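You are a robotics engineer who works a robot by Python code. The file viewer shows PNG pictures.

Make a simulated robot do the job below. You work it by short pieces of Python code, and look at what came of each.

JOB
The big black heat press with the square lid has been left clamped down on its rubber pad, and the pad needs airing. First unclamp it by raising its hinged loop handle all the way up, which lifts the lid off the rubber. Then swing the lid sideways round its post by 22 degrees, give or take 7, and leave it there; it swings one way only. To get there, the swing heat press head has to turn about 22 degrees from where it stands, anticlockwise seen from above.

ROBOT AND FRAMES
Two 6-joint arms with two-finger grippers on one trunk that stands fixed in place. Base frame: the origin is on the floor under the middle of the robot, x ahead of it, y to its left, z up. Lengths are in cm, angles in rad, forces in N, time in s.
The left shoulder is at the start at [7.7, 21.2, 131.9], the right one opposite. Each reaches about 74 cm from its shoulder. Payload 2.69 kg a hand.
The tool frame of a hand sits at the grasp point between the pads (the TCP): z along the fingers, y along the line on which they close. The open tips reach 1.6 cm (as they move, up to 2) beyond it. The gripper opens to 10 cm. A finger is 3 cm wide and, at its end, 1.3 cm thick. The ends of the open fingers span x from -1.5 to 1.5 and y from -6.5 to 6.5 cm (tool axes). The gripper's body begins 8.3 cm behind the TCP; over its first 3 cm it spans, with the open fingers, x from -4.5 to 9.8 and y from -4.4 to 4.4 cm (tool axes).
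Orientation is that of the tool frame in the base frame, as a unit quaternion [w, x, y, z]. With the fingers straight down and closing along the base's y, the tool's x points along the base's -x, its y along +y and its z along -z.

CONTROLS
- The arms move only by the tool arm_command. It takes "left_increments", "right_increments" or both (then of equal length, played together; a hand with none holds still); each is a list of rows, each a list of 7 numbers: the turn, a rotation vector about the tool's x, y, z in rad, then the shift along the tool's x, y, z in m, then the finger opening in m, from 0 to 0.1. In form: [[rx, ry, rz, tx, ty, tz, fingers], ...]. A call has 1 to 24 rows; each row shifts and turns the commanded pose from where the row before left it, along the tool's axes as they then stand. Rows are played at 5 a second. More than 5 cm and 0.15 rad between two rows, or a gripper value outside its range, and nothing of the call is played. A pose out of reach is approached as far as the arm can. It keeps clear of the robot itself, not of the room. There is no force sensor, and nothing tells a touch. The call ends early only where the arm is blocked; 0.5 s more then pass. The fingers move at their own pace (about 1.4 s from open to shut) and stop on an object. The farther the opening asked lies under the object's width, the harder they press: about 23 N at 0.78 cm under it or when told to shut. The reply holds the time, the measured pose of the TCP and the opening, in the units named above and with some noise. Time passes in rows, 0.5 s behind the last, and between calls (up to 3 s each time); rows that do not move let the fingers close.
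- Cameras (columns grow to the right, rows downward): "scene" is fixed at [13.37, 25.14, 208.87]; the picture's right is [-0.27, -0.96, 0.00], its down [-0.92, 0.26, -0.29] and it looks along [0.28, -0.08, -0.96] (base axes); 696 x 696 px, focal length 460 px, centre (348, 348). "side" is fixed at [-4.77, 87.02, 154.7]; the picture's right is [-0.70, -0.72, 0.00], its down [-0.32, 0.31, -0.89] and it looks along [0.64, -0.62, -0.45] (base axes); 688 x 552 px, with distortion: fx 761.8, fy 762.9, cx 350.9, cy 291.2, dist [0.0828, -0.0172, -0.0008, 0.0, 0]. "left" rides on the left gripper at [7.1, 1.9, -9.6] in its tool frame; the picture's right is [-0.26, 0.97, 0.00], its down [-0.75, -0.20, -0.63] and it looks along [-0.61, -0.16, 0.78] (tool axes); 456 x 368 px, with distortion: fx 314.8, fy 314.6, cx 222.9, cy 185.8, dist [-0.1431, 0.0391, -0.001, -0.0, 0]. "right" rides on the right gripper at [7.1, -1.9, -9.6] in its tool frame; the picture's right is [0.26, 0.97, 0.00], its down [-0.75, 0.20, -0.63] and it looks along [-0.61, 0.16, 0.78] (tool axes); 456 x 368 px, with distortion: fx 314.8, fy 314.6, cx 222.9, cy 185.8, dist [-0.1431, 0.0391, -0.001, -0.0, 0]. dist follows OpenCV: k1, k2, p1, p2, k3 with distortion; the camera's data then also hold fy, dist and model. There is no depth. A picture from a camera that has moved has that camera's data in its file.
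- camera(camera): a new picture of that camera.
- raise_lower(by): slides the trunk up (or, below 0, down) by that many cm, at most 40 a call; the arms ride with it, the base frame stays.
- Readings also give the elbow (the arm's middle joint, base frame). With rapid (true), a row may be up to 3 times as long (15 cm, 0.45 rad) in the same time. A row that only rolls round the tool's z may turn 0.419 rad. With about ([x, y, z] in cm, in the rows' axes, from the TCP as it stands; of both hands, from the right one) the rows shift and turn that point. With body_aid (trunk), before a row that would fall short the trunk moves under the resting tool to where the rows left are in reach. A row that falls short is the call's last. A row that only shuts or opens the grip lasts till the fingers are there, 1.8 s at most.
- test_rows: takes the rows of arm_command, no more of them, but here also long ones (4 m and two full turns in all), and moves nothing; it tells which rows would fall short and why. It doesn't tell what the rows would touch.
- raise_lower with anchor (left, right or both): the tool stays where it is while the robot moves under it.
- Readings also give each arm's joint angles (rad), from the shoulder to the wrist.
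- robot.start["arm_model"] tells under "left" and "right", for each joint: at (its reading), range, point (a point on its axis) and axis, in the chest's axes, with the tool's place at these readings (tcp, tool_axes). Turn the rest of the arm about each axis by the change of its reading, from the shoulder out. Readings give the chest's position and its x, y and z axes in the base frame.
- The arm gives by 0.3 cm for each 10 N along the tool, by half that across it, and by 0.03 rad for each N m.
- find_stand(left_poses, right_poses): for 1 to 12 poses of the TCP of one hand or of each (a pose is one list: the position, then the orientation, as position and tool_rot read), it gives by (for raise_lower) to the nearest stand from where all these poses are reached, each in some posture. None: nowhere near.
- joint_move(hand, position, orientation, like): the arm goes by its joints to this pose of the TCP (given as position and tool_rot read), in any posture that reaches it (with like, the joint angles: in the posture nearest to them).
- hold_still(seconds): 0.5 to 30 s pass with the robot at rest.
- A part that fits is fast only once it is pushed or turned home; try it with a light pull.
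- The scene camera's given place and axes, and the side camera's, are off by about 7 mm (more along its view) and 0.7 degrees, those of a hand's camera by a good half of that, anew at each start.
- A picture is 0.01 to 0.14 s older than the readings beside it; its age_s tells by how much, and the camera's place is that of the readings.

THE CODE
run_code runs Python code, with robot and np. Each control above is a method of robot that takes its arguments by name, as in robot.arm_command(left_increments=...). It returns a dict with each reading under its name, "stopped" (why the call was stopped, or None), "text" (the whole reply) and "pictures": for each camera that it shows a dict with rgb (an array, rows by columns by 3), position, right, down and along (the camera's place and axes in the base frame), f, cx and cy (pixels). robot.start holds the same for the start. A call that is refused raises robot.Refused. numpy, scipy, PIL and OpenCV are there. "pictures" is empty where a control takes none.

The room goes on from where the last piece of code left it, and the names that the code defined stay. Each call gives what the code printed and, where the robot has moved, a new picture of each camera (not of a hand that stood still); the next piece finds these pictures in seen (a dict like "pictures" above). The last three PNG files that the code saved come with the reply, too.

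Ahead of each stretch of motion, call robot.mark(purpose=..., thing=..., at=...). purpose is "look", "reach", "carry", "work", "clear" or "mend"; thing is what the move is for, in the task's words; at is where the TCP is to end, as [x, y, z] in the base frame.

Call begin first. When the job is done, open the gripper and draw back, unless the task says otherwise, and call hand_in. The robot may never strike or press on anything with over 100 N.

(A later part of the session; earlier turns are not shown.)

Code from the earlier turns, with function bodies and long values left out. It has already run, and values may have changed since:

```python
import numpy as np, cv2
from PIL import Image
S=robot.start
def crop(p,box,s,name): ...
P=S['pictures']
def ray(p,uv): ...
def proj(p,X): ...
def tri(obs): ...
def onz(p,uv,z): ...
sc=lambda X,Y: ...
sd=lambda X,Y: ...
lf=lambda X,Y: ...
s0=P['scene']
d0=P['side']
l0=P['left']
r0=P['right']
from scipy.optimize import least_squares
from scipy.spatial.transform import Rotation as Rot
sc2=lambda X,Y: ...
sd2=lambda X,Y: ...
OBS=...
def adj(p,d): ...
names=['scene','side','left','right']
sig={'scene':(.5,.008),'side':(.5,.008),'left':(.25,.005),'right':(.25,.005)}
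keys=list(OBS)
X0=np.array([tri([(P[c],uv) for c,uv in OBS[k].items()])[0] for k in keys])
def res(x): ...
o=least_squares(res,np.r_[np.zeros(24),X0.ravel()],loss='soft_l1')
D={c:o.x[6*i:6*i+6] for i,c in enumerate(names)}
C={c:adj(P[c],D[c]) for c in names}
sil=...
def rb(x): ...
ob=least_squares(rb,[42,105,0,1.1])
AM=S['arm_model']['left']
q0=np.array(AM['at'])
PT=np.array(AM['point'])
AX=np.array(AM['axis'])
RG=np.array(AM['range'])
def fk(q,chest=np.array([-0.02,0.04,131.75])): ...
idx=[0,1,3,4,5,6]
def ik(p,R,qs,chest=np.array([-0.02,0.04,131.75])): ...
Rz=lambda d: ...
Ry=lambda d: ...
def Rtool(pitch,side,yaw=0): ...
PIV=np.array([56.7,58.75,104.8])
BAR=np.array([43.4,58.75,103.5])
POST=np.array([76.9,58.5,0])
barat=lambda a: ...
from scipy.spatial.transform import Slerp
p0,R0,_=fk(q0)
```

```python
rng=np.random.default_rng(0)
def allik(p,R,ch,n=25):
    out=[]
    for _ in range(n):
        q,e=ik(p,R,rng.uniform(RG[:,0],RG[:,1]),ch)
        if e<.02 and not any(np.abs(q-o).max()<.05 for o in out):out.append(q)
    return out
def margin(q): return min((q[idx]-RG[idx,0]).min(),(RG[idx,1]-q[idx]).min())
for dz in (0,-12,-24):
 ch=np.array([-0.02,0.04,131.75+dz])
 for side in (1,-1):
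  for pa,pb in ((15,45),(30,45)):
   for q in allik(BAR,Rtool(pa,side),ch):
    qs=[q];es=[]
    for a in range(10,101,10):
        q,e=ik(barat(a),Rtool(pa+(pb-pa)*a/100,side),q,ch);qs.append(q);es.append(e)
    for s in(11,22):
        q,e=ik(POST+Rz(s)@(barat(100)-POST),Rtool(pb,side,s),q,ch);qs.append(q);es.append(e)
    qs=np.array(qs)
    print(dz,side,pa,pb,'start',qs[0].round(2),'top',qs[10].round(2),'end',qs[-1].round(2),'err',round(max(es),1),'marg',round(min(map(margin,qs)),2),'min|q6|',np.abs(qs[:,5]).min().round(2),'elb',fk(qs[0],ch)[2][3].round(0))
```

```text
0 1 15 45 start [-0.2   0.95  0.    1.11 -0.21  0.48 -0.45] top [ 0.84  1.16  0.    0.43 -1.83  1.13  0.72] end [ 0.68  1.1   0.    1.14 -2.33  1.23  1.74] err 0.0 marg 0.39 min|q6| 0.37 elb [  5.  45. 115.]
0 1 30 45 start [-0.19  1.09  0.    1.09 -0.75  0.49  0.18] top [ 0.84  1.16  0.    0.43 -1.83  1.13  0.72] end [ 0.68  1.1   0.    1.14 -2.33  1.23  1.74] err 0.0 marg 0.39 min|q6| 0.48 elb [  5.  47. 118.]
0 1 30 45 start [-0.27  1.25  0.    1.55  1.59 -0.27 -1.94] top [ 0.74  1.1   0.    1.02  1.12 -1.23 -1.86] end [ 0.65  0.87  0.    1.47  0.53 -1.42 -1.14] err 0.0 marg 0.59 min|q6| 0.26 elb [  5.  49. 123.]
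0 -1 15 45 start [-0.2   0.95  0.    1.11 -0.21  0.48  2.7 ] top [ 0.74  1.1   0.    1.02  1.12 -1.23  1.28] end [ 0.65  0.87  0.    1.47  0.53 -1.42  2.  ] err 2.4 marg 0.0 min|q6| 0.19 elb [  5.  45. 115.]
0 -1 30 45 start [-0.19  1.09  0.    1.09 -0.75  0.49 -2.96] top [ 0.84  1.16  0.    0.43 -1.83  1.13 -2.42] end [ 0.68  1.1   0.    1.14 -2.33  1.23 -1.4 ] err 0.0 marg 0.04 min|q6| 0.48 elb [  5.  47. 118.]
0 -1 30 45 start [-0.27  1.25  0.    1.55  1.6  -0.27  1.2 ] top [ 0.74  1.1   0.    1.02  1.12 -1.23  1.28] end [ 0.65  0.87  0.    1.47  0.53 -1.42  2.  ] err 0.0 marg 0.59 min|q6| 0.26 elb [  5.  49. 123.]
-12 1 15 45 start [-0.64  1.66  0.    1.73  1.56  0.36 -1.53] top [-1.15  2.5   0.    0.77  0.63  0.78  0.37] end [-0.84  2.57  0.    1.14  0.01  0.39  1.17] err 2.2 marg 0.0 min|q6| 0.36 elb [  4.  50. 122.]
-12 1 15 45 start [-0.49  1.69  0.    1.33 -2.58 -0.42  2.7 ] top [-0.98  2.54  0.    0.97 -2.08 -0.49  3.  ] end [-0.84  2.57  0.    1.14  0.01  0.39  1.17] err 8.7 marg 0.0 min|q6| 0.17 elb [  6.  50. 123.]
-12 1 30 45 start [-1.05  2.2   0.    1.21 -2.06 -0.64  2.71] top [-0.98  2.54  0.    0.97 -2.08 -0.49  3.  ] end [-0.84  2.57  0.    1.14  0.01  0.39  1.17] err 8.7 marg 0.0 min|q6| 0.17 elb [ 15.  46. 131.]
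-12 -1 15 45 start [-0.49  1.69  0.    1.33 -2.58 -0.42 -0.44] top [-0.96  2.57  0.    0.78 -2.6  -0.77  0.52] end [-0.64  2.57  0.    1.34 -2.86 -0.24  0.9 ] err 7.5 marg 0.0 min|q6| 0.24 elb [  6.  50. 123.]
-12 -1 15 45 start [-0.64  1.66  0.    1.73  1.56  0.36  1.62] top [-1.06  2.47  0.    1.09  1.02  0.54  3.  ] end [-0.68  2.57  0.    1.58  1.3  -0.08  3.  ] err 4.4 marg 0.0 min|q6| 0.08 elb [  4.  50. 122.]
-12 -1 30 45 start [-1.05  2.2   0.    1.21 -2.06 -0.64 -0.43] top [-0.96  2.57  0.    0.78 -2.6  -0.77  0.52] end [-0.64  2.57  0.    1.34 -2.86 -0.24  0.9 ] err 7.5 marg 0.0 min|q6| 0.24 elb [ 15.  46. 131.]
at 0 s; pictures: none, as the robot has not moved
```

```python
def Rt(pitch,side,ly=0,yaw=0): return Rz(yaw)@Ry(pitch)@Rz(ly)@Rtool(0,side)
ch=np.array([-0.02,0.04,131.75])
qa=np.array([-0.19,1.09,0,1.09,-0.75,0.49,-2.9])
for ly in (0,10,20,-10):
  for pa,pb in ((20,45),(25,45),(30,45),(35,45),(40,40),(35,55)):
    R=Rt(pa,-1,ly);q,e=ik(BAR-7*R[:,2],R,qa,ch);qs=[q];es=[e]
    for a in range(0,111,10):
        q,e=ik(barat(a),Rt(pa+(pb-pa)*a/100,-1,ly),q,ch);qs.append(q);es.append(e)
    qs=np.array(qs)
    print(ly,pa,pb,'pre',qs[0].round(2),'grasp',qs[1].round(2),'90',qs[10].round(2),'110 q4',qs[-1][3].round(2),'err',np.round([es[0],max(es[1:-2]),es[-2],es[-1]],1),'min|q6|',np.abs(qs[:,5]).min().round(2))
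```

```text
0 20 45 pre [-0.46  1.23  0.    1.36 -0.46  0.3  -3.  ] grasp [-0.21  1.06  0.    1.16 -0.68  0.38 -3.  ] 90 [ 0.62  1.22  0.    0.67 -1.67  1.09 -2.32] 110 q4 0.03 err [5.  2.6 0.  0.5] min|q6| 0.3
0 25 45 pre [-0.49  1.28  0.    1.36 -0.44  0.33 -3.  ] grasp [-0.2   1.08  0.    1.12 -0.69  0.43 -3.  ] 90 [ 0.63  1.22  0.    0.66 -1.68  1.1  -2.32] 110 q4 0.03 err [3.5 1.2 0.  0.4] min|q6| 0.33
0 30 45 pre [-0.52  1.32  0.    1.36 -0.42  0.34 -3.  ] grasp [-0.19  1.09  0.    1.09 -0.75  0.49 -2.96] 90 [ 0.64  1.22  0.    0.65 -1.69  1.11 -2.32] 110 q4 0.03 err [2.1 0.  0.  0.3] min|q6| 0.34
0 35 45 pre [-0.57  1.39  0.    1.39 -0.38  0.34 -3.  ] grasp [-0.17  1.14  0.    1.07 -0.93  0.54 -2.77] 90 [ 0.65  1.22  0.    0.64 -1.7   1.12 -2.32] 110 q4 0.03 err [0.8 0.  0.  0.3] min|q6| 0.34
0 40 40 pre [-0.61  1.47  0.    1.4  -0.39  0.35 -2.92] grasp [-0.14  1.18  0.    1.05 -1.09  0.61 -2.6 ] 90 [ 0.57  1.22  0.    0.7  -1.6   1.03 -2.33] 110 q4 0.27 err [0. 0. 0. 0.] min|q6| 0.35
0 35 55 pre [-0.57  1.39  0.    1.39 -0.38  0.34 -3.  ] grasp [-0.17  1.14  0.    1.07 -0.93  0.54 -2.77] 90 [ 0.87  1.19  0.    0.45 -1.95  1.28 -2.36] 110 q4 0.03 err [0.8 0.  0.4 1.9] min|q6| 0.34
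10 20 45 pre [-0.63  1.43  0.    1.44 -2.17 -0.3  -1.11] grasp [-0.3   1.26  0.    1.39 -2.86 -0.05 -0.61] 90 [-1.14  2.57  0.    1.02 -2.1  -0.44 -0.02] 110 q4 1.03 err [0.  3.8 6.1 8.5] min|q6| 0.01
10 25 45 pre [-0.57  1.23  0.    1.61 -0.5  -0.1  -3.  ] grasp [-0.26  1.03  0.    1.26 -0.72  0.16 -3.  ] 90 [ 0.54  1.25  0.    0.91 -1.88  1.   -2.02] 110 q4 0.51 err [2.5 0.1 0.  0. ] min|q6| 0.1
10 30 45 pre [-0.61  1.31  0.    1.62 -0.44 -0.07 -3.  ] grasp [-0.25  1.11  0.    1.23 -1.04  0.23 -2.63] 90 [ 0.54  1.25  0.    0.9  -1.89  1.01 -2.02] 110 q4 0.53 err [1.4 0.  0.  0. ] min|q6| 0.07
10 35 45 pre [-0.67  1.41  0.    1.64 -0.36 -0.07 -3.  ] grasp [-0.23  1.18  0.    1.22 -1.29  0.32 -2.35] 90 [ 0.55  1.24  0.    0.89 -1.9   1.03 -2.02] 110 q4 0.54 err [0.5 0.  0.  0. ] min|q6| 0.07
10 40 40 pre [-0.72  1.55  0.    1.6  -0.56 -0.   -2.67] grasp [-0.2   1.23  0.    1.21 -1.46  0.42 -2.16] 90 [ 0.48  1.26  0.    0.94 -1.83  0.93 -2.01] 110 q4 0.65 err [0. 0. 0. 0.] min|q6| 0.0
10 35 55 pre [-0.67  1.41  0.    1.64 -0.36 -0.07 -3.  ] grasp [-0.23  1.18  0.    1.22 -1.29  0.32 -2.35] 90 [ 0.73  1.21  0.    0.76 -2.08  1.22 -2.07] 110 q4 0.04 err [0.5 0.  0.  0.2] min|q6| 0.07
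20 20 45 pre [-0.6   1.18  0.    1.58 -1.25 -0.29 -2.27] grasp [-0.27  1.1   0.    1.28 -1.77 -0.05 -1.87] 90 [ 0.5   1.25  0.    1.09 -2.16  0.99 -1.72] 110 q4 0.76 err [0.  0.6 0.  0. ] min|q6| 0.03
20 25 45 pre [-0.61  1.18  0.    1.69 -0.75 -0.31 -2.81] grasp [-0.26  1.16  0.    1.29 -1.88  0.06 -1.72] 90 [ 0.51  1.25  0.    1.09 -2.17  1.   -1.72] 110 q4 0.77 err [0.  0.5 0.  0. ] min|q6| 0.06
20 30 45 pre [-0.65  1.26  0.    1.77 -0.5  -0.34 -3.  ] grasp [-0.25  1.28  0.    1.42 -2.43  0.27 -1.09] 90 [ 0.51  1.25  0.    1.08 -2.17  1.02 -1.73] 110 q4 0.78 err [0.6 0.  0.  0. ] min|q6| 0.27
20 35 45 pre [-0.73  1.42  0.    1.82 -0.35 -0.37 -3.  ] grasp [-0.22  1.29  0.    1.4  -2.26  0.35 -1.28] 90 [ 0.52  1.24  0.    1.08 -2.18  1.03 -1.73] 110 q4 0.78 err [1.1 0.  0.  0. ] min|q6| 0.35
20 40 40 pre [-0.6   1.82  0.    1.82 -2.78  0.43 -0.17] grasp [-0.19  1.3   0.    1.39 -2.18  0.46 -1.38] 90 [ 0.46  1.26  0.    1.12 -2.15  0.93 -1.69] 110 q4 0.87 err [0. 0. 0. 0.] min|q6| 0.43
20 35 55 pre [-0.73  1.42  0.    1.82 -0.35 -0.37 -3.  ] grasp [-0.22  1.29  0.    1.4  -2.26  0.35 -1.28] 90 [ 0.67  1.2   0.    0.97 -2.28  1.22 -1.84] 110 q4 0.54 err [1.1 0.  0.  0. ] min|q6| 0.35
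-10 20 45 pre [-0.32  1.23  0.    1.04 -0.48  0.75 -3.  ] grasp [-0.12  1.08  0.    0.98 -0.68  0.68 -3.  ] 90 [ 0.88  1.18  0.    0.21 -1.63  1.25 -2.69] 110 q4 0.03 err [5.3 3.6 1.  2.4] min|q6| 0.68
-10 25 45 pre [-0.34  1.25  0.    1.04 -0.48  0.76 -3.  ] grasp [-0.1   1.09  0.    0.93 -0.71  0.73 -3.  ] 90 [ 0.9   1.18  0.    0.18 -1.65  1.26 -2.7 ] 110 q4 0.03 err [3.7 2.2 1.  2.4] min|q6| 0.73
-10 30 45 pre [-0.35  1.28  0.    1.05 -0.49  0.77 -3.  ] grasp [-0.08  1.1   0.    0.88 -0.75  0.79 -3.  ] 90 [ 0.92  1.18  0.    0.16 -1.67  1.26 -2.71] 110 q4 0.03 err [2.1 0.8 1.  2.3] min|q6| 0.77
-10 35 45 pre [-0.38  1.31  0.    1.07 -0.49  0.77 -3.  ] grasp [-0.04  1.11  0.    0.83 -0.84  0.86 -2.95] 90 [ 0.95  1.18  0.    0.13 -1.69  1.27 -2.72] 110 q4 0.03 err [0.5 0.  1.  2.3] min|q6| 0.77
-10 40 40 pre [-0.36  1.35  0.    1.05 -0.58  0.8  -2.9 ] grasp [-0.01  1.14  0.    0.81 -0.96  0.9  -2.83] 90 [ 0.8   1.18  0.    0.29 -1.54  1.22 -2.68] 110 q4 0.03 err [0.  0.  0.5 1.6] min|q6| 0.8
-10 35 55 pre [-0.38  1.31  0.    1.07 -0.49  0.77 -3.  ] grasp [-0.04  1.11  0.    0.83 -0.84  0.86 -2.95] 90 [ 1.09  1.18  0.    0.03 -1.94  1.31 -2.66] 110 q4 0.03 err [0.5 0.9 2.3 3.7] min|q6| 0.77
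at 0 s; pictures: none, as the robot has not moved
```

```python
BAR=np.array([43.4,59.3,103.5]);PIV[1]=59.3
qa=np.array([-0.2,0.95,0,1.11,-0.21,0.48,-0.45])
for ly in (0,4):
  for pa,pb in ((15,40),(20,40),(25,40)):
    R=Rt(pa,1,ly);q=qa;qs=[];es=[]
    for b in (0,2,4,6,8):
        q,e=ik(BAR-b*R[:,2],R,q,ch);qs.insert(0,q);es.insert(0,e)
    q=qs[-1]
    for a in range(10,111,10):
        q,e=ik(barat(a),Rt(pa+(pb-pa)*a/100,1,ly),q,ch);qs.append(q);es.append(e)
    print(ly,pa,pb,'maxerr',round(max(es),2),'maxstep',np.abs(np.diff(qs,axis=0)).max().round(2))
    if pa==20 and ly==0: print(np.round(qs,2)); qpre=qs[0]
for t in np.linspace(0,1,13):
    p,R,pts=fk(q0+(qpre-q0)*t);print(round(t,2),p.round(1),'z',R[:,2].round(2),'x',R[:,0].round(2),'elb',pts[3].round(0),'wr',pts[5].round(0))
```

```text
0 15 40 maxerr 0.14 maxstep 0.44
0 20 40 maxerr 0.08 maxstep 0.44
[[-0.65  1.24  0.    1.57  0.61  0.33 -0.98]
 [-0.51  1.14  0.    1.41  0.18  0.35 -0.63]
 [-0.39  1.08  0.    1.29 -0.08  0.4  -0.44]
 [-0.29  1.04  0.    1.18 -0.25  0.44 -0.32]
 [-0.19  1.    0.    1.07 -0.38  0.48 -0.25]
 [-0.24  1.08  0.    1.16 -0.42  0.43 -0.12]
 [-0.26  1.17  0.    1.21 -0.47  0.41  0.02]
 [-0.26  1.25  0.    1.22 -0.56  0.42  0.19]
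 [-0.22  1.31  0.    1.19 -0.69  0.46  0.37]
 [-0.12  1.35  0.    1.14 -0.86  0.54  0.54]
 [ 0.01  1.35  0.    1.06 -1.04  0.66  0.68]
 [ 0.18  1.33  0.    0.96 -1.22  0.78  0.76]
 [ 0.37  1.28  0.    0.84 -1.39  0.9   0.79]
 [ 0.56  1.22  0.    0.69 -1.55  1.    0.76]
 [ 0.76  1.16  0.    0.48 -1.69  1.05  0.68]
 [ 1.07  1.09  0.    0.03 -1.84  1.02  0.44]]
0 25 40 maxerr 0.02 maxstep 0.88
4 15 40 maxerr 0.0 maxstep 0.65
4 20 40 maxerr 0.0 maxstep 1.36
4 25 40 maxerr 0.49 maxstep 1.39
0.0 [ 24.9  28.8 136.9] z [ 0.  0. -1.] x [-1.  0. -0.] elb [  5.  41. 153.] wr [ 25.  29. 157.]
0.08 [ 27.2  26.6 136. ] z [-0.   -0.24 -0.97] x [-0.99 -0.16  0.04] elb [  7.  43. 151.] wr [ 27.  31. 156.]
0.17 [ 29.6  25.  135.8] z [ 0.01 -0.46 -0.89] x [-0.93 -0.33  0.16] elb [  8.  44. 149.] wr [ 29.  34. 154.]
0.25 [ 32.2  24.3 135.8] z [ 0.05 -0.64 -0.76] x [-0.82 -0.46  0.33] elb [  9.  46. 147.] wr [ 31.  37. 151.]
0.33 [ 35.2  24.6 135.9] z [ 0.13 -0.78 -0.61] x [-0.65 -0.53  0.55] elb [ 10.  47. 144.] wr [ 33.  41. 148.]
0.42 [ 38.2  26.2 135.7] z [ 0.24 -0.86 -0.44] x [-0.42 -0.5   0.75] elb [ 10.  48. 141.] wr [ 33.  44. 145.]
0.5 [ 41.2  29.1 134.7] z [ 0.38 -0.88 -0.29] x [-0.16 -0.37  0.91] elb [  9.  49. 138.] wr [ 33.  47. 141.]
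0.58 [ 43.8  33.2 132.8] z [ 0.54 -0.83 -0.17] x [ 0.09 -0.15  0.99] elb [  8.  50. 136.] wr [ 33.  50. 136.]
0.67 [ 45.4  38.2 129.6] z [ 0.69 -0.72 -0.1 ] x [0.28 0.14 0.95] elb [  7.  50. 133.] wr [ 31.  53. 132.]
0.75 [ 45.8  43.8 125.1] z [ 0.82 -0.56 -0.08] x [0.39 0.45 0.8 ] elb [  5.  50. 130.] wr [ 29.  55. 127.]
0.83 [ 44.5  49.6 119.5] z [ 0.92 -0.38 -0.12] x [0.38 0.73 0.57] elb [  3.  50. 128.] wr [ 26.  57. 122.]
0.92 [ 41.2  54.9 113.1] z [ 0.96 -0.18 -0.21] x [0.24 0.93 0.28] elb [  0.  49. 126.] wr [ 22.  59. 117.]
1.0 [ 35.9  59.3 106.2] z [ 0.94 -0.   -0.34] x [0. 1. 0.] elb [ -2.  48. 124.] wr [ 17.  59. 113.]
at 0 s; pictures: none, as the robot has not moved
```

```python
def jac(q):
    p,R,_=fk(q);J=[]
    for i in idx:
        d=q.copy();d[i]+=1e-5;pp,RR,_=fk(d);J.append(np.r_[(pp-p)/20,Rot.from_matrix(RR@R.T).as_rotvec()]/1e-5)
    return np.array(J).T
PA=20
Rg=Rt(PA,1);ppre=BAR-6*Rg[:,2]
qpre,e=ik(ppre,Rg,np.array([-0.51,1.14,0,1.41,0.18,0.35,-0.63]))
N=18
def full(x):
    Q=np.zeros((N+1,7));Q[0]=q0;Q[-1]=qpre;Q[1:-1][:,idx]=x.reshape(-1,6);return Q
def cost(x):
    Q=full(x);F=[fk(q) for q in Q];p=np.array([f[0] for f in F]);R=Rot.from_matrix([f[1] for f in F])
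    return np.r_[(np.diff(p,axis=0)/3).ravel(),((R[1:]*R[:-1].inv()).as_rotvec()/.13).ravel(),(np.diff(Q,axis=0)/.13).ravel(),np.maximum(0,p[:,0]-ppre[0])/1.5]
Qi=np.linspace(q0,qpre,N+1)
o=least_squares(cost,Qi[1:-1][:,idx].ravel(),bounds=(np.tile(RG[idx,0]+.12,N-1),np.tile(RG[idx,1]-.12,N-1)),max_nfev=15)
Q=full(o.x)
for q in Q:
    p,R,pts=fk(q);J=jac(q);print(q.round(2),p.round(1),R[:,2].round(2),'det',round(np.linalg.det(J),3),'smin',np.linalg.svd(J)[1][-1].round(3))
def quatR(r): return Rot.from_quat([r[1],r[2],r[3],r[0]]).as_matrix()
def mkrows(p,R,poses,grips):
    rows=[]
    for (pn,Rn),g in zip(poses,grips):
        rows.append([*map(float,Rot.from_matrix(R.T@Rn).as_rotvec()),*map(float,R.T@(pn-p)/100),float(g)/100]);p,R=pn,Rn
    return rows
pS=np.array(S['left_position']);RS=quatR(S['left_tool_rot'])
poses=[fk(q)[:2] for q in Q[1:]];poses[-1]=(ppre,Rg)
rows=mkrows(pS,RS,poses,np.linspace(10,5.5,N))
print(np.round([[np.linalg.norm(r[:3]),np.linalg.norm(r[3:6])] for r in rows],3).T)
print(robot.test_rows(left_increments=rows)['text'])
```

```text
[ 0.4   2.39  0.    1.94 -0.67  1.67 -2.78] [ 24.9  28.8 136.9] [ 0.  0. -1.] det 1.137 smin 0.321
[ 0.28  2.31  0.    1.88 -0.64  1.65 -2.64] [ 26.5  29.1 135.2] [-0.07 -0.13 -0.99] det 1.088 smin 0.287
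[ 0.17  2.23  0.    1.83 -0.61  1.62 -2.51] [ 28.   29.6 133.5] [-0.11 -0.26 -0.96] det 1.006 smin 0.249
[ 0.07  2.14  0.    1.77 -0.58  1.58 -2.38] [ 29.4  30.1 131.7] [-0.13 -0.39 -0.91] det 0.889 smin 0.208
[-0.02  2.06  0.    1.72 -0.54  1.54 -2.26] [ 30.8  30.8 129.9] [-0.11 -0.52 -0.85] det 0.736 smin 0.163
[-0.11  1.97  0.    1.67 -0.49  1.5  -2.15] [ 32.1  31.7 128.1] [-0.07 -0.63 -0.77] det 0.552 smin 0.117
[-0.19  1.88  0.    1.62 -0.45  1.45 -2.03] [ 33.3  32.8 126.3] [-0.01 -0.72 -0.69] det 0.344 smin 0.071
[-0.26  1.8   0.    1.58 -0.4   1.39 -1.92] [ 34.4  34.1 124.6] [ 0.08 -0.79 -0.61] det 0.122 smin 0.024
[-0.32  1.71  0.    1.55 -0.34  1.33 -1.81] [ 35.4  35.7 122.8] [ 0.19 -0.83 -0.52] det -0.104 smin 0.02
[-0.38  1.63  0.    1.52 -0.29  1.26 -1.7 ] [ 36.2  37.4 121.1] [ 0.31 -0.84 -0.45] det -0.32 smin 0.061
[-0.42  1.55  0.    1.5  -0.23  1.18 -1.59] [ 36.9  39.4 119.3] [ 0.43 -0.82 -0.38] det -0.516 smin 0.098
[-0.46  1.48  0.    1.48 -0.18  1.11 -1.48] [ 37.4  41.6 117.5] [ 0.55 -0.77 -0.32] det -0.681 smin 0.129
[-0.5   1.41  0.    1.47 -0.12  1.02 -1.36] [ 37.7  43.9 115.7] [ 0.66 -0.7  -0.29] det -0.806 smin 0.153
[-0.52  1.35  0.    1.46 -0.07  0.93 -1.25] [ 37.8  46.4 113.9] [ 0.75 -0.61 -0.26] det -0.886 smin 0.17
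[-0.54  1.29  0.    1.45 -0.01  0.83 -1.13] [ 37.9  48.9 112.1] [ 0.83 -0.5  -0.25] det -0.913 smin 0.179
[-0.55  1.24  0.    1.44  0.04  0.73 -1.01] [ 37.9  51.5 110.3] [ 0.89 -0.38 -0.26] det -0.884 smin 0.179
[-0.54  1.2   0.    1.43  0.09  0.61 -0.89] [ 37.9  54.2 108.6] [ 0.93 -0.25 -0.28] det -0.796 smin 0.168
[-0.53  1.17  0.    1.42  0.13  0.49 -0.76] [ 37.8  56.8 107.1] [ 0.94 -0.12 -0.31] det -0.653 smin 0.145
[-0.51  1.14  0.    1.41  0.18  0.35 -0.63] [ 37.8  59.3 105.6] [ 0.94  0.   -0.34] det -0.461 smin 0.108
[[0.233 0.237 0.242 0.246 0.249 0.252 0.253 0.254 0.254 0.253 0.251 0.249
  0.247 0.244 0.241 0.238 0.235 0.232]
 [0.022 0.023 0.024 0.024 0.024 0.024 0.025 0.025 0.026 0.027 0.028 0.03
  0.031 0.031 0.031 0.031 0.031 0.03 ]]
every row is in reach
at 0 s; pictures: scene, side
```

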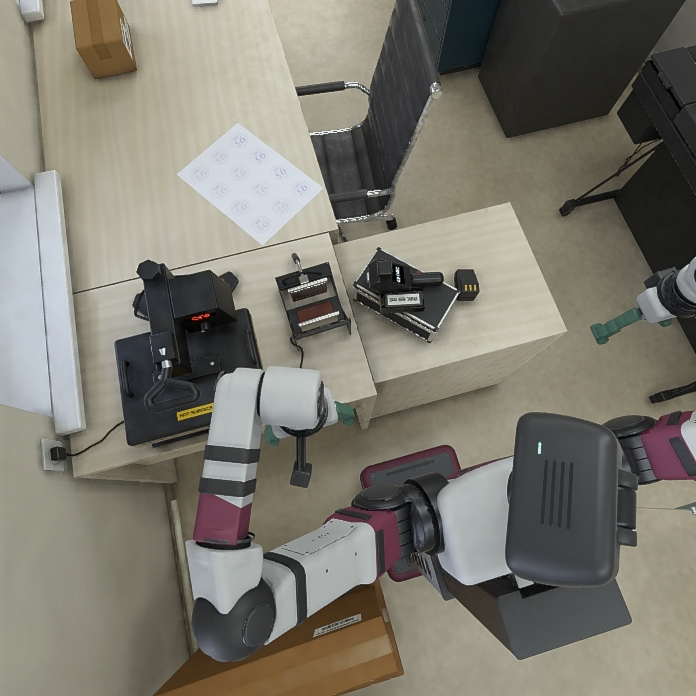

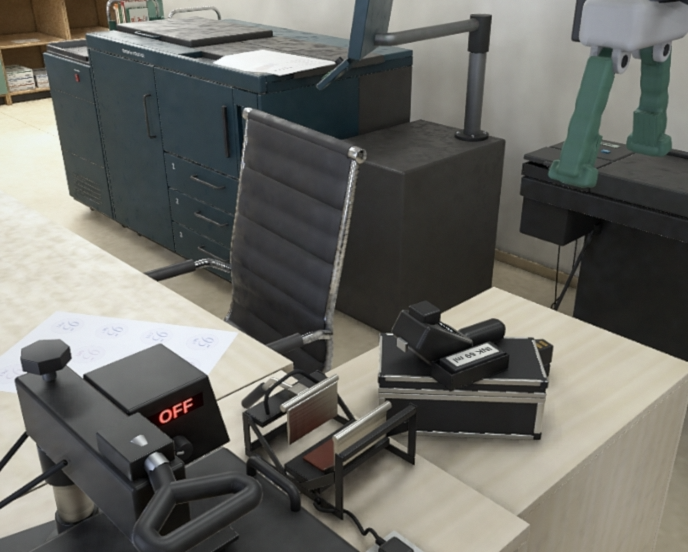

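```python
PA=40
Rg=Rt(PA,-1);ppre=BAR-6*Rg[:,2]
qpre,e=ik(ppre,Rg,np.array([-0.61,1.47,0,1.4,-0.39,0.35,-2.92]));print(qpre.round(2),e)
for t in np.linspace(0,1,11):
    q=q0+(qpre-q0)*t;p,R,pts=fk(q)
    print(round(t,2),p.round(1),'z',R[:,2].round(2),'tips',(p+R@[0,6.5,1.6]).round(1),(p+R@[0,-6.5,1.6]).round(1),'cam',(p+R@[9.8,0,-9.6]).round(0),'elb',pts[3].round(0))
q=qpre
for b in (6,5,4,3,2,1,0):
    q,e=ik(BAR-b*Rg[:,2],Rg,q);J=jac(q);print(b,q.round(2),round(e,2),round(np.linalg.det(J),2),np.linalg.svd(J)[1][-1].round(3))
for a in range(10,111,10):
    q,e=ik(barat(a),Rg,q);J=jac(q);print('a',a,q.round(2),round(e,2),round(np.linalg.det(J),2),np.linalg.svd(J)[1][-1].round(3))
    if a==80:q80=q
q=q80
for s in (8,16,24):
    q,e=ik(POST+Rz(s)@(barat(80)-POST),Rz(s)@Rg,q);J=jac(q);print('s',s,q.round(2),round(e,2),round(np.linalg.det(J),2))
def Rq(R):
    x,y,z,w=Rot.from_matrix(R).as_quat();return [float(w),float(x),float(y),float(z)]
```

```text
[-0.5   1.4   0.    1.3  -0.61  0.44 -2.78] 1.1437948611862221e-10
0.0 [ 24.9  28.8 136.9] z [ 0.  0. -1.] tips [ 24.9  35.3 135.3] [ 24.9  22.3 135.3] cam [ 15.  29. 146.] elb [  5.  41. 153.]
0.1 [ 28.8  28.7 135.7] z [ 0.06 -0.16 -0.99] tips [ 28.7  34.9 133.1] [ 29.1  22.1 135.1] cam [ 18.  30. 145.] elb [  7.  43. 151.]
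0.2 [ 32.6  29.2 134.3] z [ 0.14 -0.3  -0.94] tips [ 32.2  34.9 130.8] [ 33.4  22.6 134.8] cam [ 22.  31. 142.] elb [  8.  44. 149.]
0.3 [ 36.2  30.4 132.8] z [ 0.23 -0.41 -0.88] tips [ 35.5  35.4 128.4] [ 37.6  24.  134.3] cam [ 25.  32. 140.] elb [  9.  46. 147.]
0.4 [ 39.5  32.4 130.8] z [ 0.33 -0.48 -0.81] tips [ 38.4  36.8 125.9] [ 41.6  26.5 133.2] cam [ 27.  33. 137.] elb [ 10.  47. 144.]
0.5 [ 42.3  35.3 128.4] z [ 0.43 -0.51 -0.74] tips [ 40.8  38.9 122.9] [ 45.1  30.1 131.5] cam [ 30.  35. 134.] elb [ 10.  49. 141.]
0.6 [ 44.3  39.1 125.3] z [ 0.54 -0.49 -0.68] tips [ 42.5  41.9 119.5] [ 47.8  34.7 128.9] cam [ 32.  37. 131.] elb [  9.  49. 138.]
0.7 [ 45.2  43.6 121.6] z [ 0.64 -0.42 -0.64] tips [ 43.1  45.6 115.5] [ 49.4  40.2 125.5] cam [ 33.  40. 127.] elb [  8.  50. 135.]
0.8 [ 44.8  48.6 117.2] z [ 0.72 -0.31 -0.62] tips [ 42.3  49.9 111.1] [ 49.5  46.4 121.3] cam [ 34.  43. 123.] elb [  7.  50. 132.]
0.9 [ 42.7  54.  112.4] z [ 0.77 -0.17 -0.62] tips [ 40.   54.6 106.3] [ 47.9  52.8 116.5] cam [ 33.  46. 118.] elb [  5.  50. 130.]
1.0 [ 38.8  59.3 107.4] z [ 0.77  0.   -0.64] tips [ 35.9  59.3 101.3] [ 44.2  59.3 111.3] cam [ 31.  49. 114.] elb [  2.  49. 127.]
6 [-0.5   1.4   0.    1.3  -0.61  0.44 -2.78] 0.0 -0.61 0.184
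5 [-0.42  1.36  0.    1.25 -0.73  0.48 -2.71] 0.0 -0.77 0.225
4 [-0.35  1.32  0.    1.2  -0.83  0.52 -2.67] 0.0 -0.91 0.254
3 [-0.29  1.28  0.    1.15 -0.91  0.55 -2.64] 0.0 -1.04 0.269
2 [-0.23  1.25  0.    1.11 -0.97  0.58 -2.63] 0.0 -1.15 0.272
1 [-0.18  1.21  0.    1.07 -1.03  0.61 -2.63] 0.0 -1.25 0.271
0 [-0.13  1.18  0.    1.02 -1.07  0.63 -2.63] 0.0 -1.34 0.269
a 10 [-0.16  1.25  0.    1.08 -1.04  0.62 -2.57] 0.0 -1.21 0.275
a 20 [-0.17  1.31  0.    1.11 -1.03  0.63 -2.51] 0.0 -1.1 0.282
a 30 [-0.16  1.36  0.    1.12 -1.03  0.65 -2.46] 0.0 -1.04 0.28
a 40 [-0.1   1.39  0.    1.1  -1.08  0.7  -2.4 ] 0.0 -1.05 0.271
a 50 [ 0.    1.39  0.    1.05 -1.16  0.77 -2.35] 0.0 -1.13 0.27
a 60 [ 0.13  1.37  0.    0.99 -1.26  0.85 -2.31] 0.0 -1.28 0.271
a 70 [ 0.28  1.33  0.    0.9  -1.38  0.93 -2.3 ] 0.0 -1.44 0.268
a 80 [ 0.44  1.28  0.    0.8  -1.49  1.   -2.32] 0.0 -1.56 0.257
a 90 [ 0.59  1.22  0.    0.66 -1.6   1.04 -2.37] 0.0 -1.56 0.232
a 100 [ 0.76  1.16  0.    0.48 -1.69  1.05 -2.46] 0.0 -1.34 0.184
a 110 [ 0.99  1.1   0.    0.15 -1.77  1.01 -2.66] 0.0 -0.53 0.069
s 8 [ 0.32  1.32  0.    1.12 -1.71  0.9  -1.84] 0.0 -1.5
s 16 [ 0.35  1.31  0.    1.34 -2.02  0.98 -1.39] 0.0 -1.59
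s 24 [ 0.44  1.21  0.    1.5  -2.32  1.19 -1.09] 0.0 -1.94
at 0 s; pictures: none, as the robot has not moved
```

```python
robot.mark(purpose='reach',thing='loop handle of the heat press',at=[float(v) for v in BAR])
r=robot.joint_move(hand='left',position=[float(v) for v in ppre],orientation=Rq(Rg),like=[float(v) for v in qpre])
print(r['text'])
```

```text
t: 2.3
left_position: [38.94, 59.45, 107.29]
left_tool_rot: [0.298, -0.64, 0.641, -0.302]
left_grip_width: 10.01
left_joint angles: [-0.492, 1.4, 0.0, 1.29, -0.597, 0.447, -2.803]
left_elbow: [2.38, 49.51, 127.49]
right_position: [27.1, -28.75, 135.12]
right_tool_rot: [0.0, -0.001, 1.0, 0.0]
right_grip_width: 10.01
right_joint angles: [0.283, 2.431, 0.0, 1.937, -0.668, 1.555, -2.824]
right_elbow: [5.87, -39.99, 153.91]
trunk travel left (down, up): [-87.5, 6.5]
chest position: [-0.0, 0.05, 131.78]
chest axes: [[1.0, 0.0003, -0.0002], [-0.0003, 1.0, -0.0001], [0.0002, 0.0001, 1.0]]
at 2 s; pictures: scene, left, side
```

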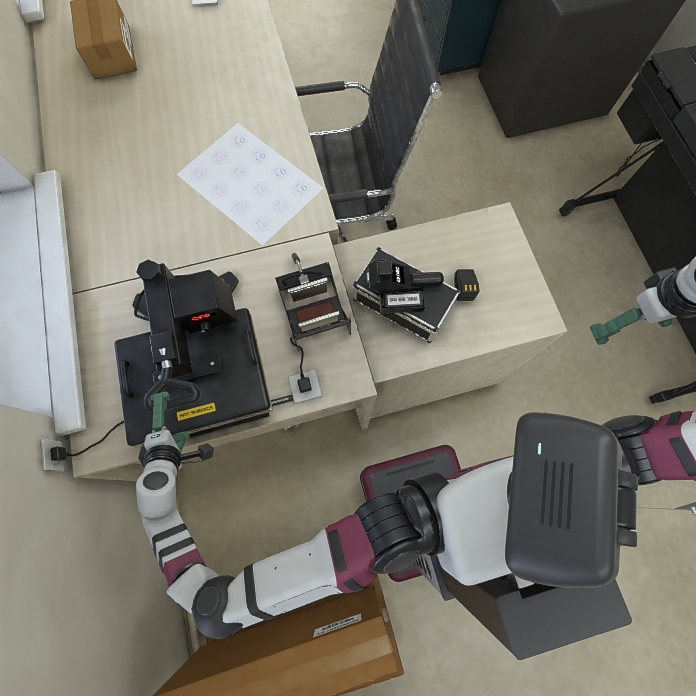

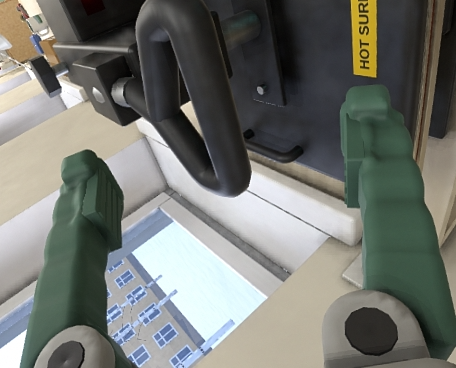

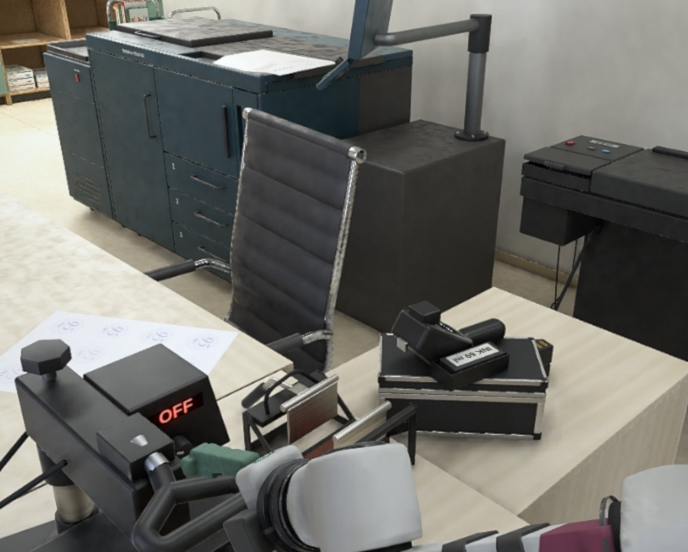

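```python
V1=dict(seen);r1=r
def over(p,box,s,name,pts=(),lines=()):
    crop(p,box,s,name);a=np.array(Image.open(name))
    f=lambda X:((proj(p,X)-box[:2]+.5)*s).astype(int)
    for X in pts: cv2.circle(a,tuple(map(int,f(X)[0])),3,(255,0,0),-1)
    for L in lines: cv2.polylines(a,[f(L).astype(np.int32)],False,(0,255,0),1)
    Image.fromarray(a).save(name)
KP=dict(zip(keys,X0));
x=least_squares(res,np.r_[np.zeros(24),X0.ravel()],loss='soft_l1').x
KP=dict(zip(keys,x[24:].reshape(-1,3)))
over(V1['left'],(20,0,300,220),4,'a.png',[KP[k] for k in('bRL','bRR','bFL','bFR','shiny')],[np.linspace([43.4,54,103.5],[43.4,63.5,103.5],8)])
over(adj(V1['side'],D['side']),(80,400,330,552),5,'b.png',[np.array(r['left_position'])+quatR(r['left_tool_rot'])@[a,-b,1.6] for a in(-1.5,1.5) for b in(5,6.5)])
over(adj(V1['scene'],D['scene']),(110,320,280,470),6,'c.png',[np.array(r['left_position'])+quatR(r['left_tool_rot'])@[a,-b,1.6] for a in(-1.5,1.5) for b in(5,6.5)])
```

```text
at 2 s; pictures: a.png, b.png, c.png
```

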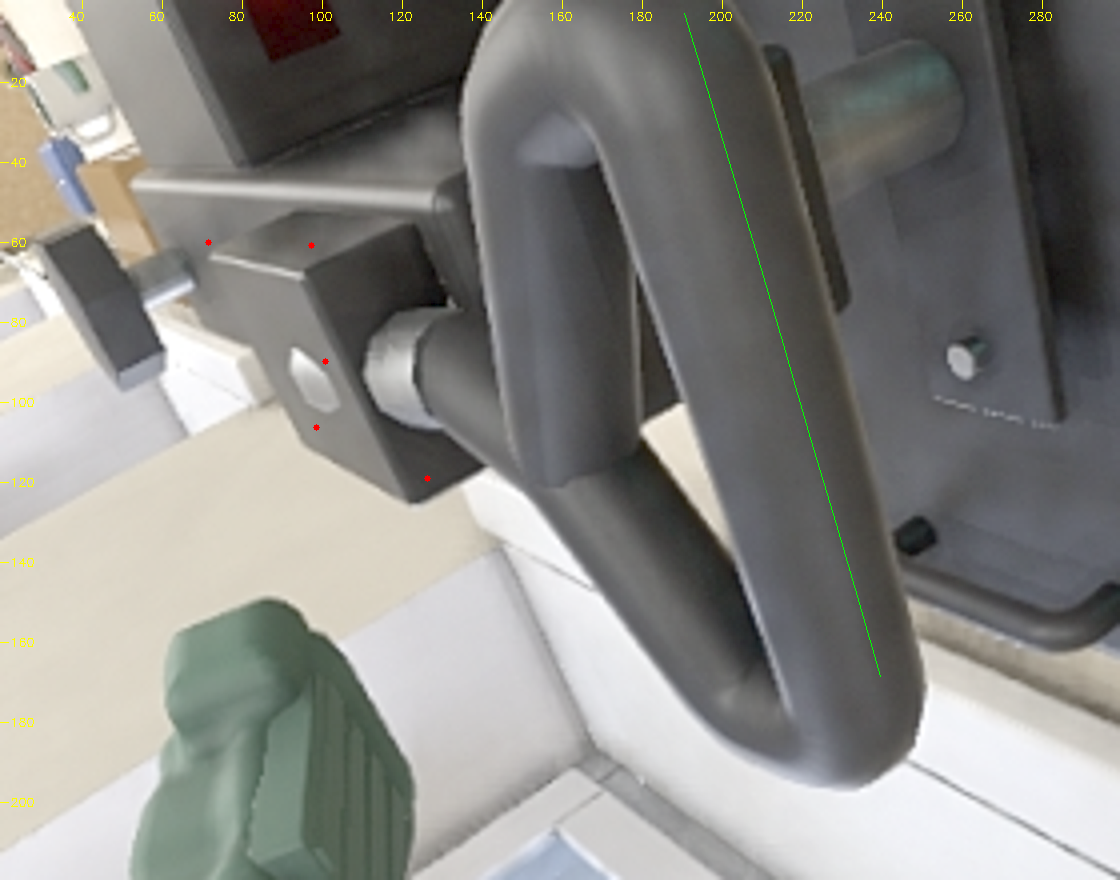

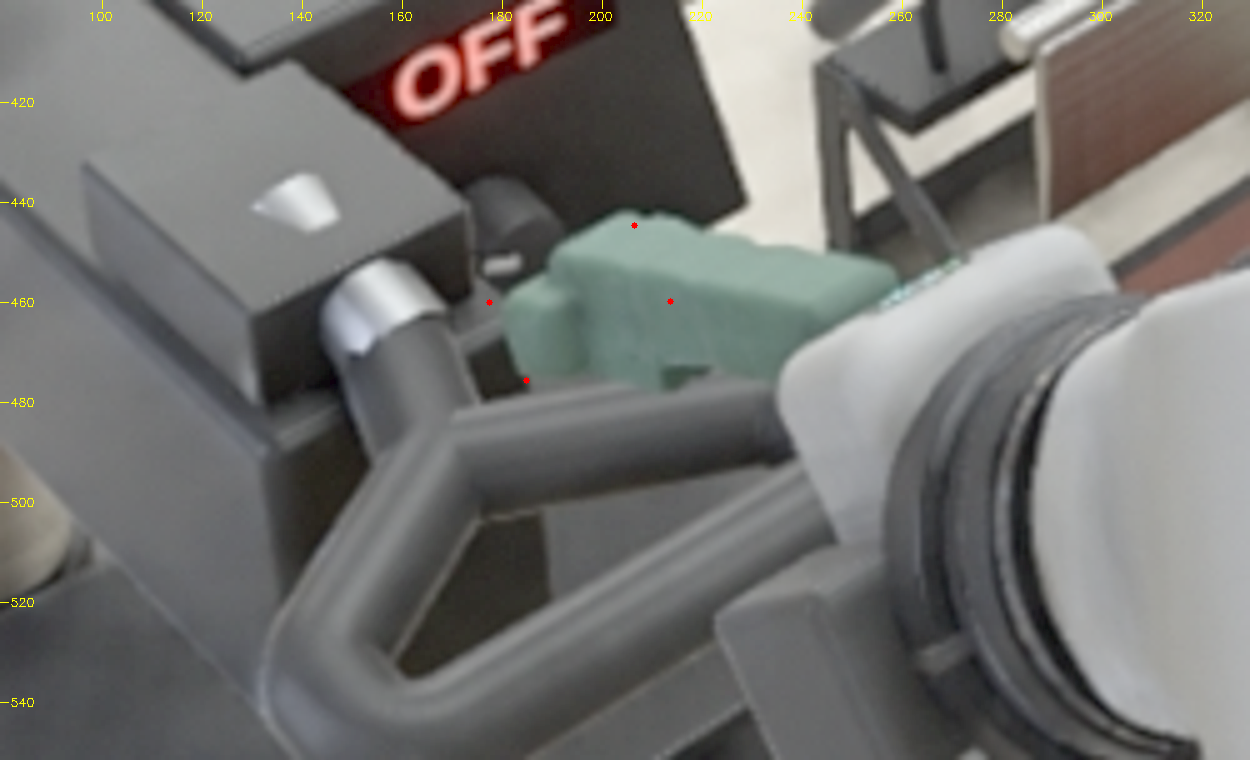

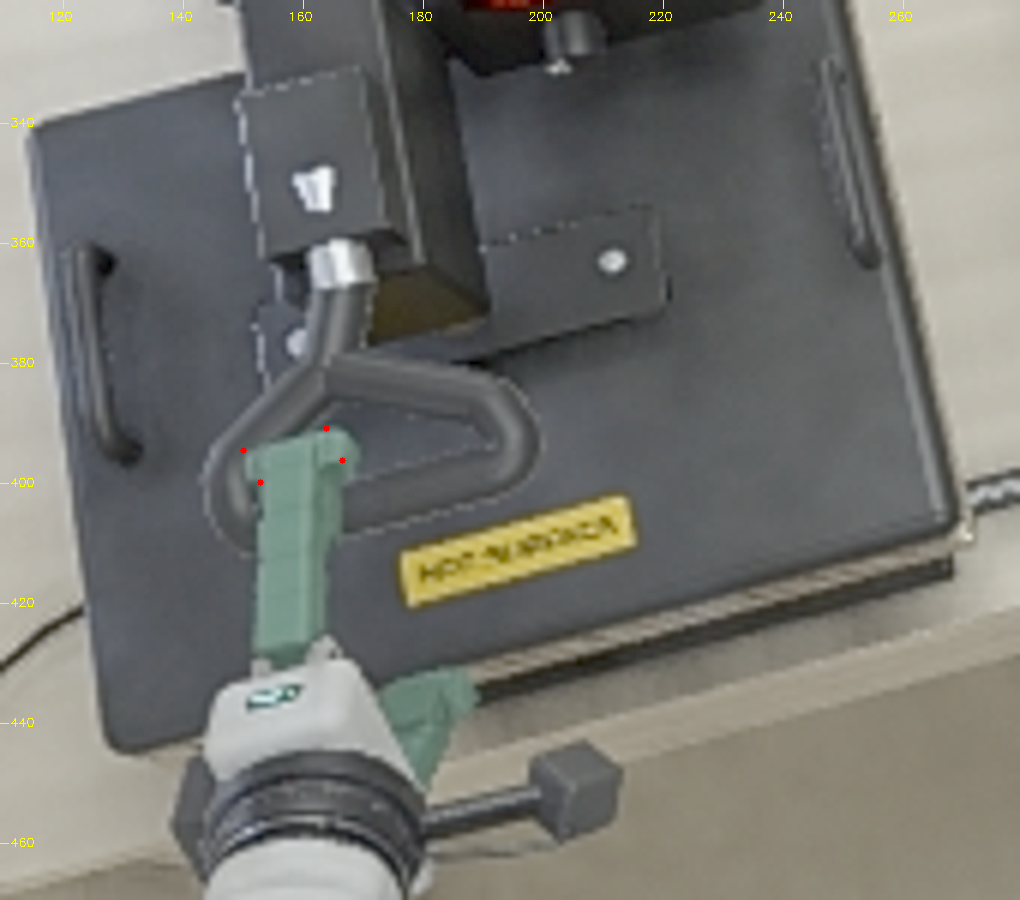

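```python
l1=lambda X,Y:(20+X/4-.5,Y/4-.5)
for k,uv in {'bRR':l1(208,256),'bFR':l1(303,272),'bFL':l1(412,505),'bRL':l1(302,443),'shiny':l1(313,380),'boxFL':l1(243,166)}.items(): OBS[k]['l1']=uv
OBS['bolt']={'scene':(110+297/6-.5,320+343/6-.5),'l1':l1(962,360)}
OBS['stkLfar']={'scene':(110+399/6-.5,320+552/6-.5),'left':lf(575,276)[1],'l1':(353.5,74)}
OBS['stkLnear']={'scene':(110+409/6-.5,320+607/6-.5),'left':lf(575,229)[1],'l1':(376.5,77)}
OBS['stkRfar']={'scene':(110+626/6-.5,320+494/6-.5),'left':lf(373,316)[1]}
PIC=dict(P);PIC['l1']=V1['left']
def adjh(p,d):   # mount error in the camera's own axes
    M=np.stack([p['right'],p['down'],p['along']],1);return adj(p,np.r_[M@d[:3],M@d[3:]])
def cams(x):
    return {'scene':adj(P['scene'],x[0:6]),'side':adj(P['side'],x[6:12]),'left':adjh(P['left'],x[12:18]),'l1':adjh(PIC['l1'],x[12:18]),'right':adjh(P['right'],x[18:24])}
keys=list(OBS);X0=np.array([tri([(PIC[c],uv) for c,uv in OBS[k].items()])[0] for k in keys])
tip=np.array(r1['left_position'])+quatR(r1['left_tool_rot'])@[0,-5.75,1.5]
sil2=sil+[('l1',l1(632,250)),('l1',l1(745,600)),('l1',l1(803,200)),('l1',l1(893,560))]
def res(x):
    C=cams(x);X=x[28:].reshape(-1,3);r=[]
    for i,c in enumerate(names): r+=list(x[6*i:6*i+3]/sig[c][0])+list(x[6*i+3:6*i+6]/sig[c][1])
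    for k,Xk in zip(keys,X):
        for c,uv in OBS[k].items(): r+=list((proj(C[c],Xk)[0]-uv)/(1. if c=='l1' else .6))
    z=lambda k:X[keys.index(k),2]
    r+=[(z('paper')-z(k))/.1 for k in('paper2','paper3','paper4','ftc')]+[(z('lowt')-z('lowt2'))/.1]
    r+=list((proj(C['scene'],tip)[0]-(110+303/6-.5,320+457/6-.5))/1.)+list((proj(C['side'],tip)[0]-(80+590/5-.5,400+303/5-.5))/2.5)
    c=np.array([x[24],59,x[25]]);a=np.array([x[26],1,0.])
    for cn,uv in sil2:
        o_,v=ray(C[cn],uv);n=np.cross(v,a);n/=np.linalg.norm(n);r.append((abs((c-o_)@n)-x[27])/(.04 if cn=='l1' else .1))
    return np.array(r)
o=least_squares(res,np.r_[np.zeros(24),43.4,103.5,0,1.05,X0.ravel()],loss='soft_l1');XB=o.x
C=cams(XB);KP=dict(zip(keys,XB[28:].reshape(-1,3)))
print(XB[:24].reshape(4,6).round(3));print('bar',XB[24:28].round(3))
for k in keys:print(k,KP[k].round(2),[float(np.abs(proj(C[c],KP[k])[0]-uv).max().round(1)) for c,uv in OBS[k].items()])
print('junction',tri([(C['scene'],sc2(355,745)),(C['side'],sd2(540,560))]))
print('apex inner',onz(C['scene'],sc2(365,805),104.2))
```

```text
[[ 0.028  0.07  -0.208  0.    -0.013  0.006]
 [ 0.601  0.014 -0.099  0.004 -0.001 -0.002]
 [ 0.082  0.032 -0.282 -0.     0.001 -0.003]
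 [ 0.088 -0.041  0.153  0.004  0.007  0.001]]
bar [4.31300e+01 1.04029e+02 6.00000e-03 1.05100e+00]
knob [ 76.5   58.64 107.77] [0.1, 0.1]
bRL [ 59.89  61.26 106.28] [0.6, 0.4, 0.1, 1.0]
bRR [ 59.84  56.58 106.37] [0.6, 0.9, 1.2, 0.8]
bFL [ 53.17  61.27 106.26] [0.6, 0.4, 0.9, 0.5]
bFR [ 53.09  56.5  106.25] [0.4, 0.5, 0.9, 0.3]
shiny [ 55.38  58.9  106.42] [0.2, 0.3, 0.4, 0.5]
boxFR [ 64.12  45.09 103.69] [0.1, 0.0]
boxRR [ 74.56  45.08 103.79] [0.4, 0.1, 0.3]
boxFL [ 64.11  55.65 103.67] [0.4, 0.2, 0.1]
boxlow [64.25 42.75 92.61] [0.3, 0.1, 0.2]
tc [38.22 10.25 74.52] [0.7, 0.1, 0.5]
ftc [94.79  6.91 75.08] [0.3, 0.1, 0.3]
paper [111.82   7.61  75.1 ] [0.2, 0.1, 1.3, 0.2]
lowt [ 91.43 -54.25  71.15] [0.4, 0.0, 0.3]
lowt2 [ 42.23 -54.19  71.15] [0.3, 0.2]
paper2 [95.62 32.06 75.11] [0.2, 0.3]
paper3 [130.69  54.83  75.11] [0.2, 0.3]
paper4 [146.36  29.84  75.11] [0.4, 1.6, 0.2]
bolt [55.04 66.   90.44] [0.1, 0.1]
stkLfar [45.35 64.2  87.59] [0.5, 0.7, 0.6]
stkLnear [42.78 63.87 88.09] [0.1, 0.2, 0.3]
stkRfar [45.09 53.83 88.14] [0.1, 0.1]
junction (array([ 48.47,  60.08, 104.71]), [0.06, 0.06])
apex inner [ 47.4642708   60.29639347 104.2       ]
at 2 s; pictures: none, as the robot has not moved
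```

```python
BAR=np.array([43.13,59.6,104.03]);PIV=np.array([56.5,59.6,105.2]);POST=np.array([76.5,58.65,0])
OFF=-0.2*Rg[:,2]
cp,cR=ppre.copy(),Rg.copy()   # commanded pose
def go(poses,grips):
    global cp,cR,r
    rows=mkrows(cp,cR,poses,grips);r=robot.arm_command(left_increments=rows);cp,cR=poses[-1]
    p=np.array(r['left_position']);R=quatR(r['left_tool_rot'])
    print('stopped',r['stopped'],'t',r['t'],'pos',p,'err',(p-cp).round(2),'rot err',Rot.from_matrix(R@cR.T).as_rotvec().round(3),'grip',r['left_grip_width'],'q',r['left_joint angles'],'chest',r['chest position'])
    return r
cp=np.array(r['left_position']);cR=quatR(r['left_tool_rot'])
tg=BAR+OFF
ts=[.12,.32,.55,.76,.92,1,1]
r=go([(cp+(tg-cp)*t,Rg) for t in ts],[6,5,4.5,4.5,4.5,4.2,1.4])
print(r['text'])
```

```text
stopped None t 5.0 pos [ 43.09  59.33 104.11] err [ 0.11 -0.27 -0.05] rot err [ 0.005 -0.     0.002] grip 1.75 q [-0.166, 1.213, 0.0, 1.061, -1.037, 0.607, -2.618] chest [0.17, 0.04, 131.79]
t: 5.0
left_position: [43.09, 59.33, 104.11]
left_tool_rot: [0.301, -0.641, 0.641, -0.297]
left_grip_width: 1.75
left_joint angles: [-0.166, 1.213, 0.0, 1.061, -1.037, 0.607, -2.618]
left_elbow: [6.58, 48.15, 121.34]
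right_position: [27.14, -28.77, 135.11]
right_tool_rot: [-0.001, -0.001, 1.0, 0.0]
right_grip_width: 10.01
right_joint angles: [0.281, 2.433, 0.0, 1.937, -0.667, 1.553, -2.826]
right_elbow: [5.87, -39.99, 153.91]
left joints allow a turn about the tool's z of: [0.349, -5.585]
trunk travel left (down, up): [-87.5, 6.5]
chest position: [0.17, 0.04, 131.79]
chest axes: [[1.0, -0.0005, -0.001], [0.0005, 1.0, -0.0002], [0.001, 0.0002, 1.0]]
at 5 s; pictures: scene, left, side
```

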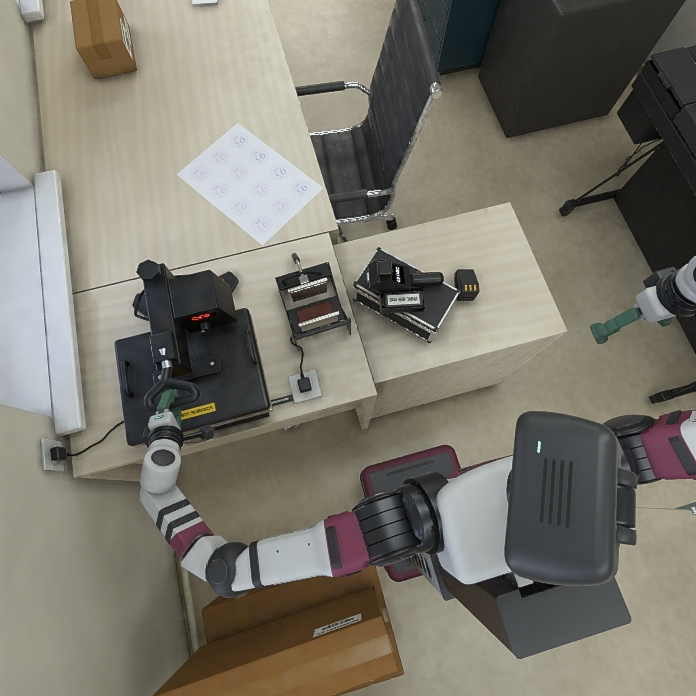

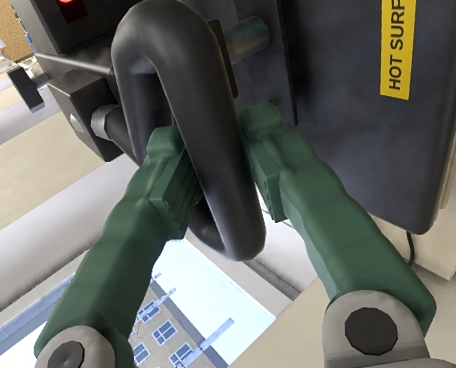

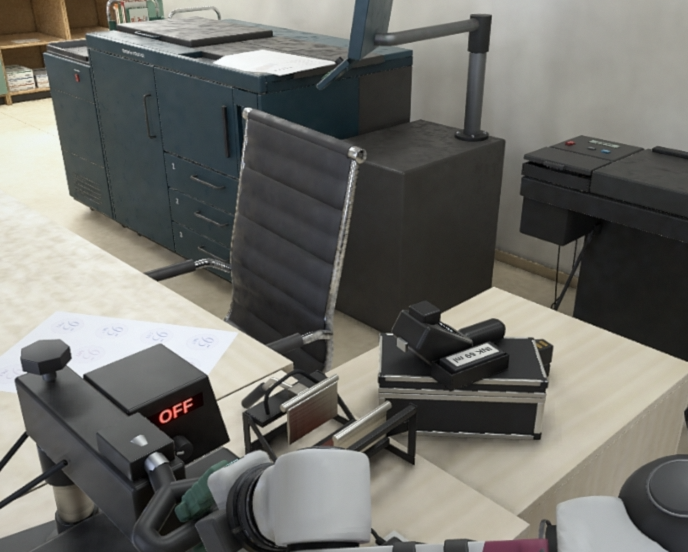

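```python
V2=dict(seen);r2=r
robot.mark(purpose='work',thing='loop handle of the heat press: raise it all the way',at=[float(v) for v in barat(80)+OFF])
r=go([(barat(a)+OFF,Rg) for a in (1.5,4,7,10.5,14,18,22,25)],[1.4]*8)
```

```text
stopped None t 7.1 pos [ 43.27  59.45 109.74] err [-0.46 -0.15 -0.18] rot err [-0.001  0.015 -0.004] grip 2.0 q [-0.234, 1.393, 0.0, 1.157, -0.96, 0.616, -2.492] chest [0.13, 0.12, 131.78]
at 7 s; pictures: scene, left, side
```

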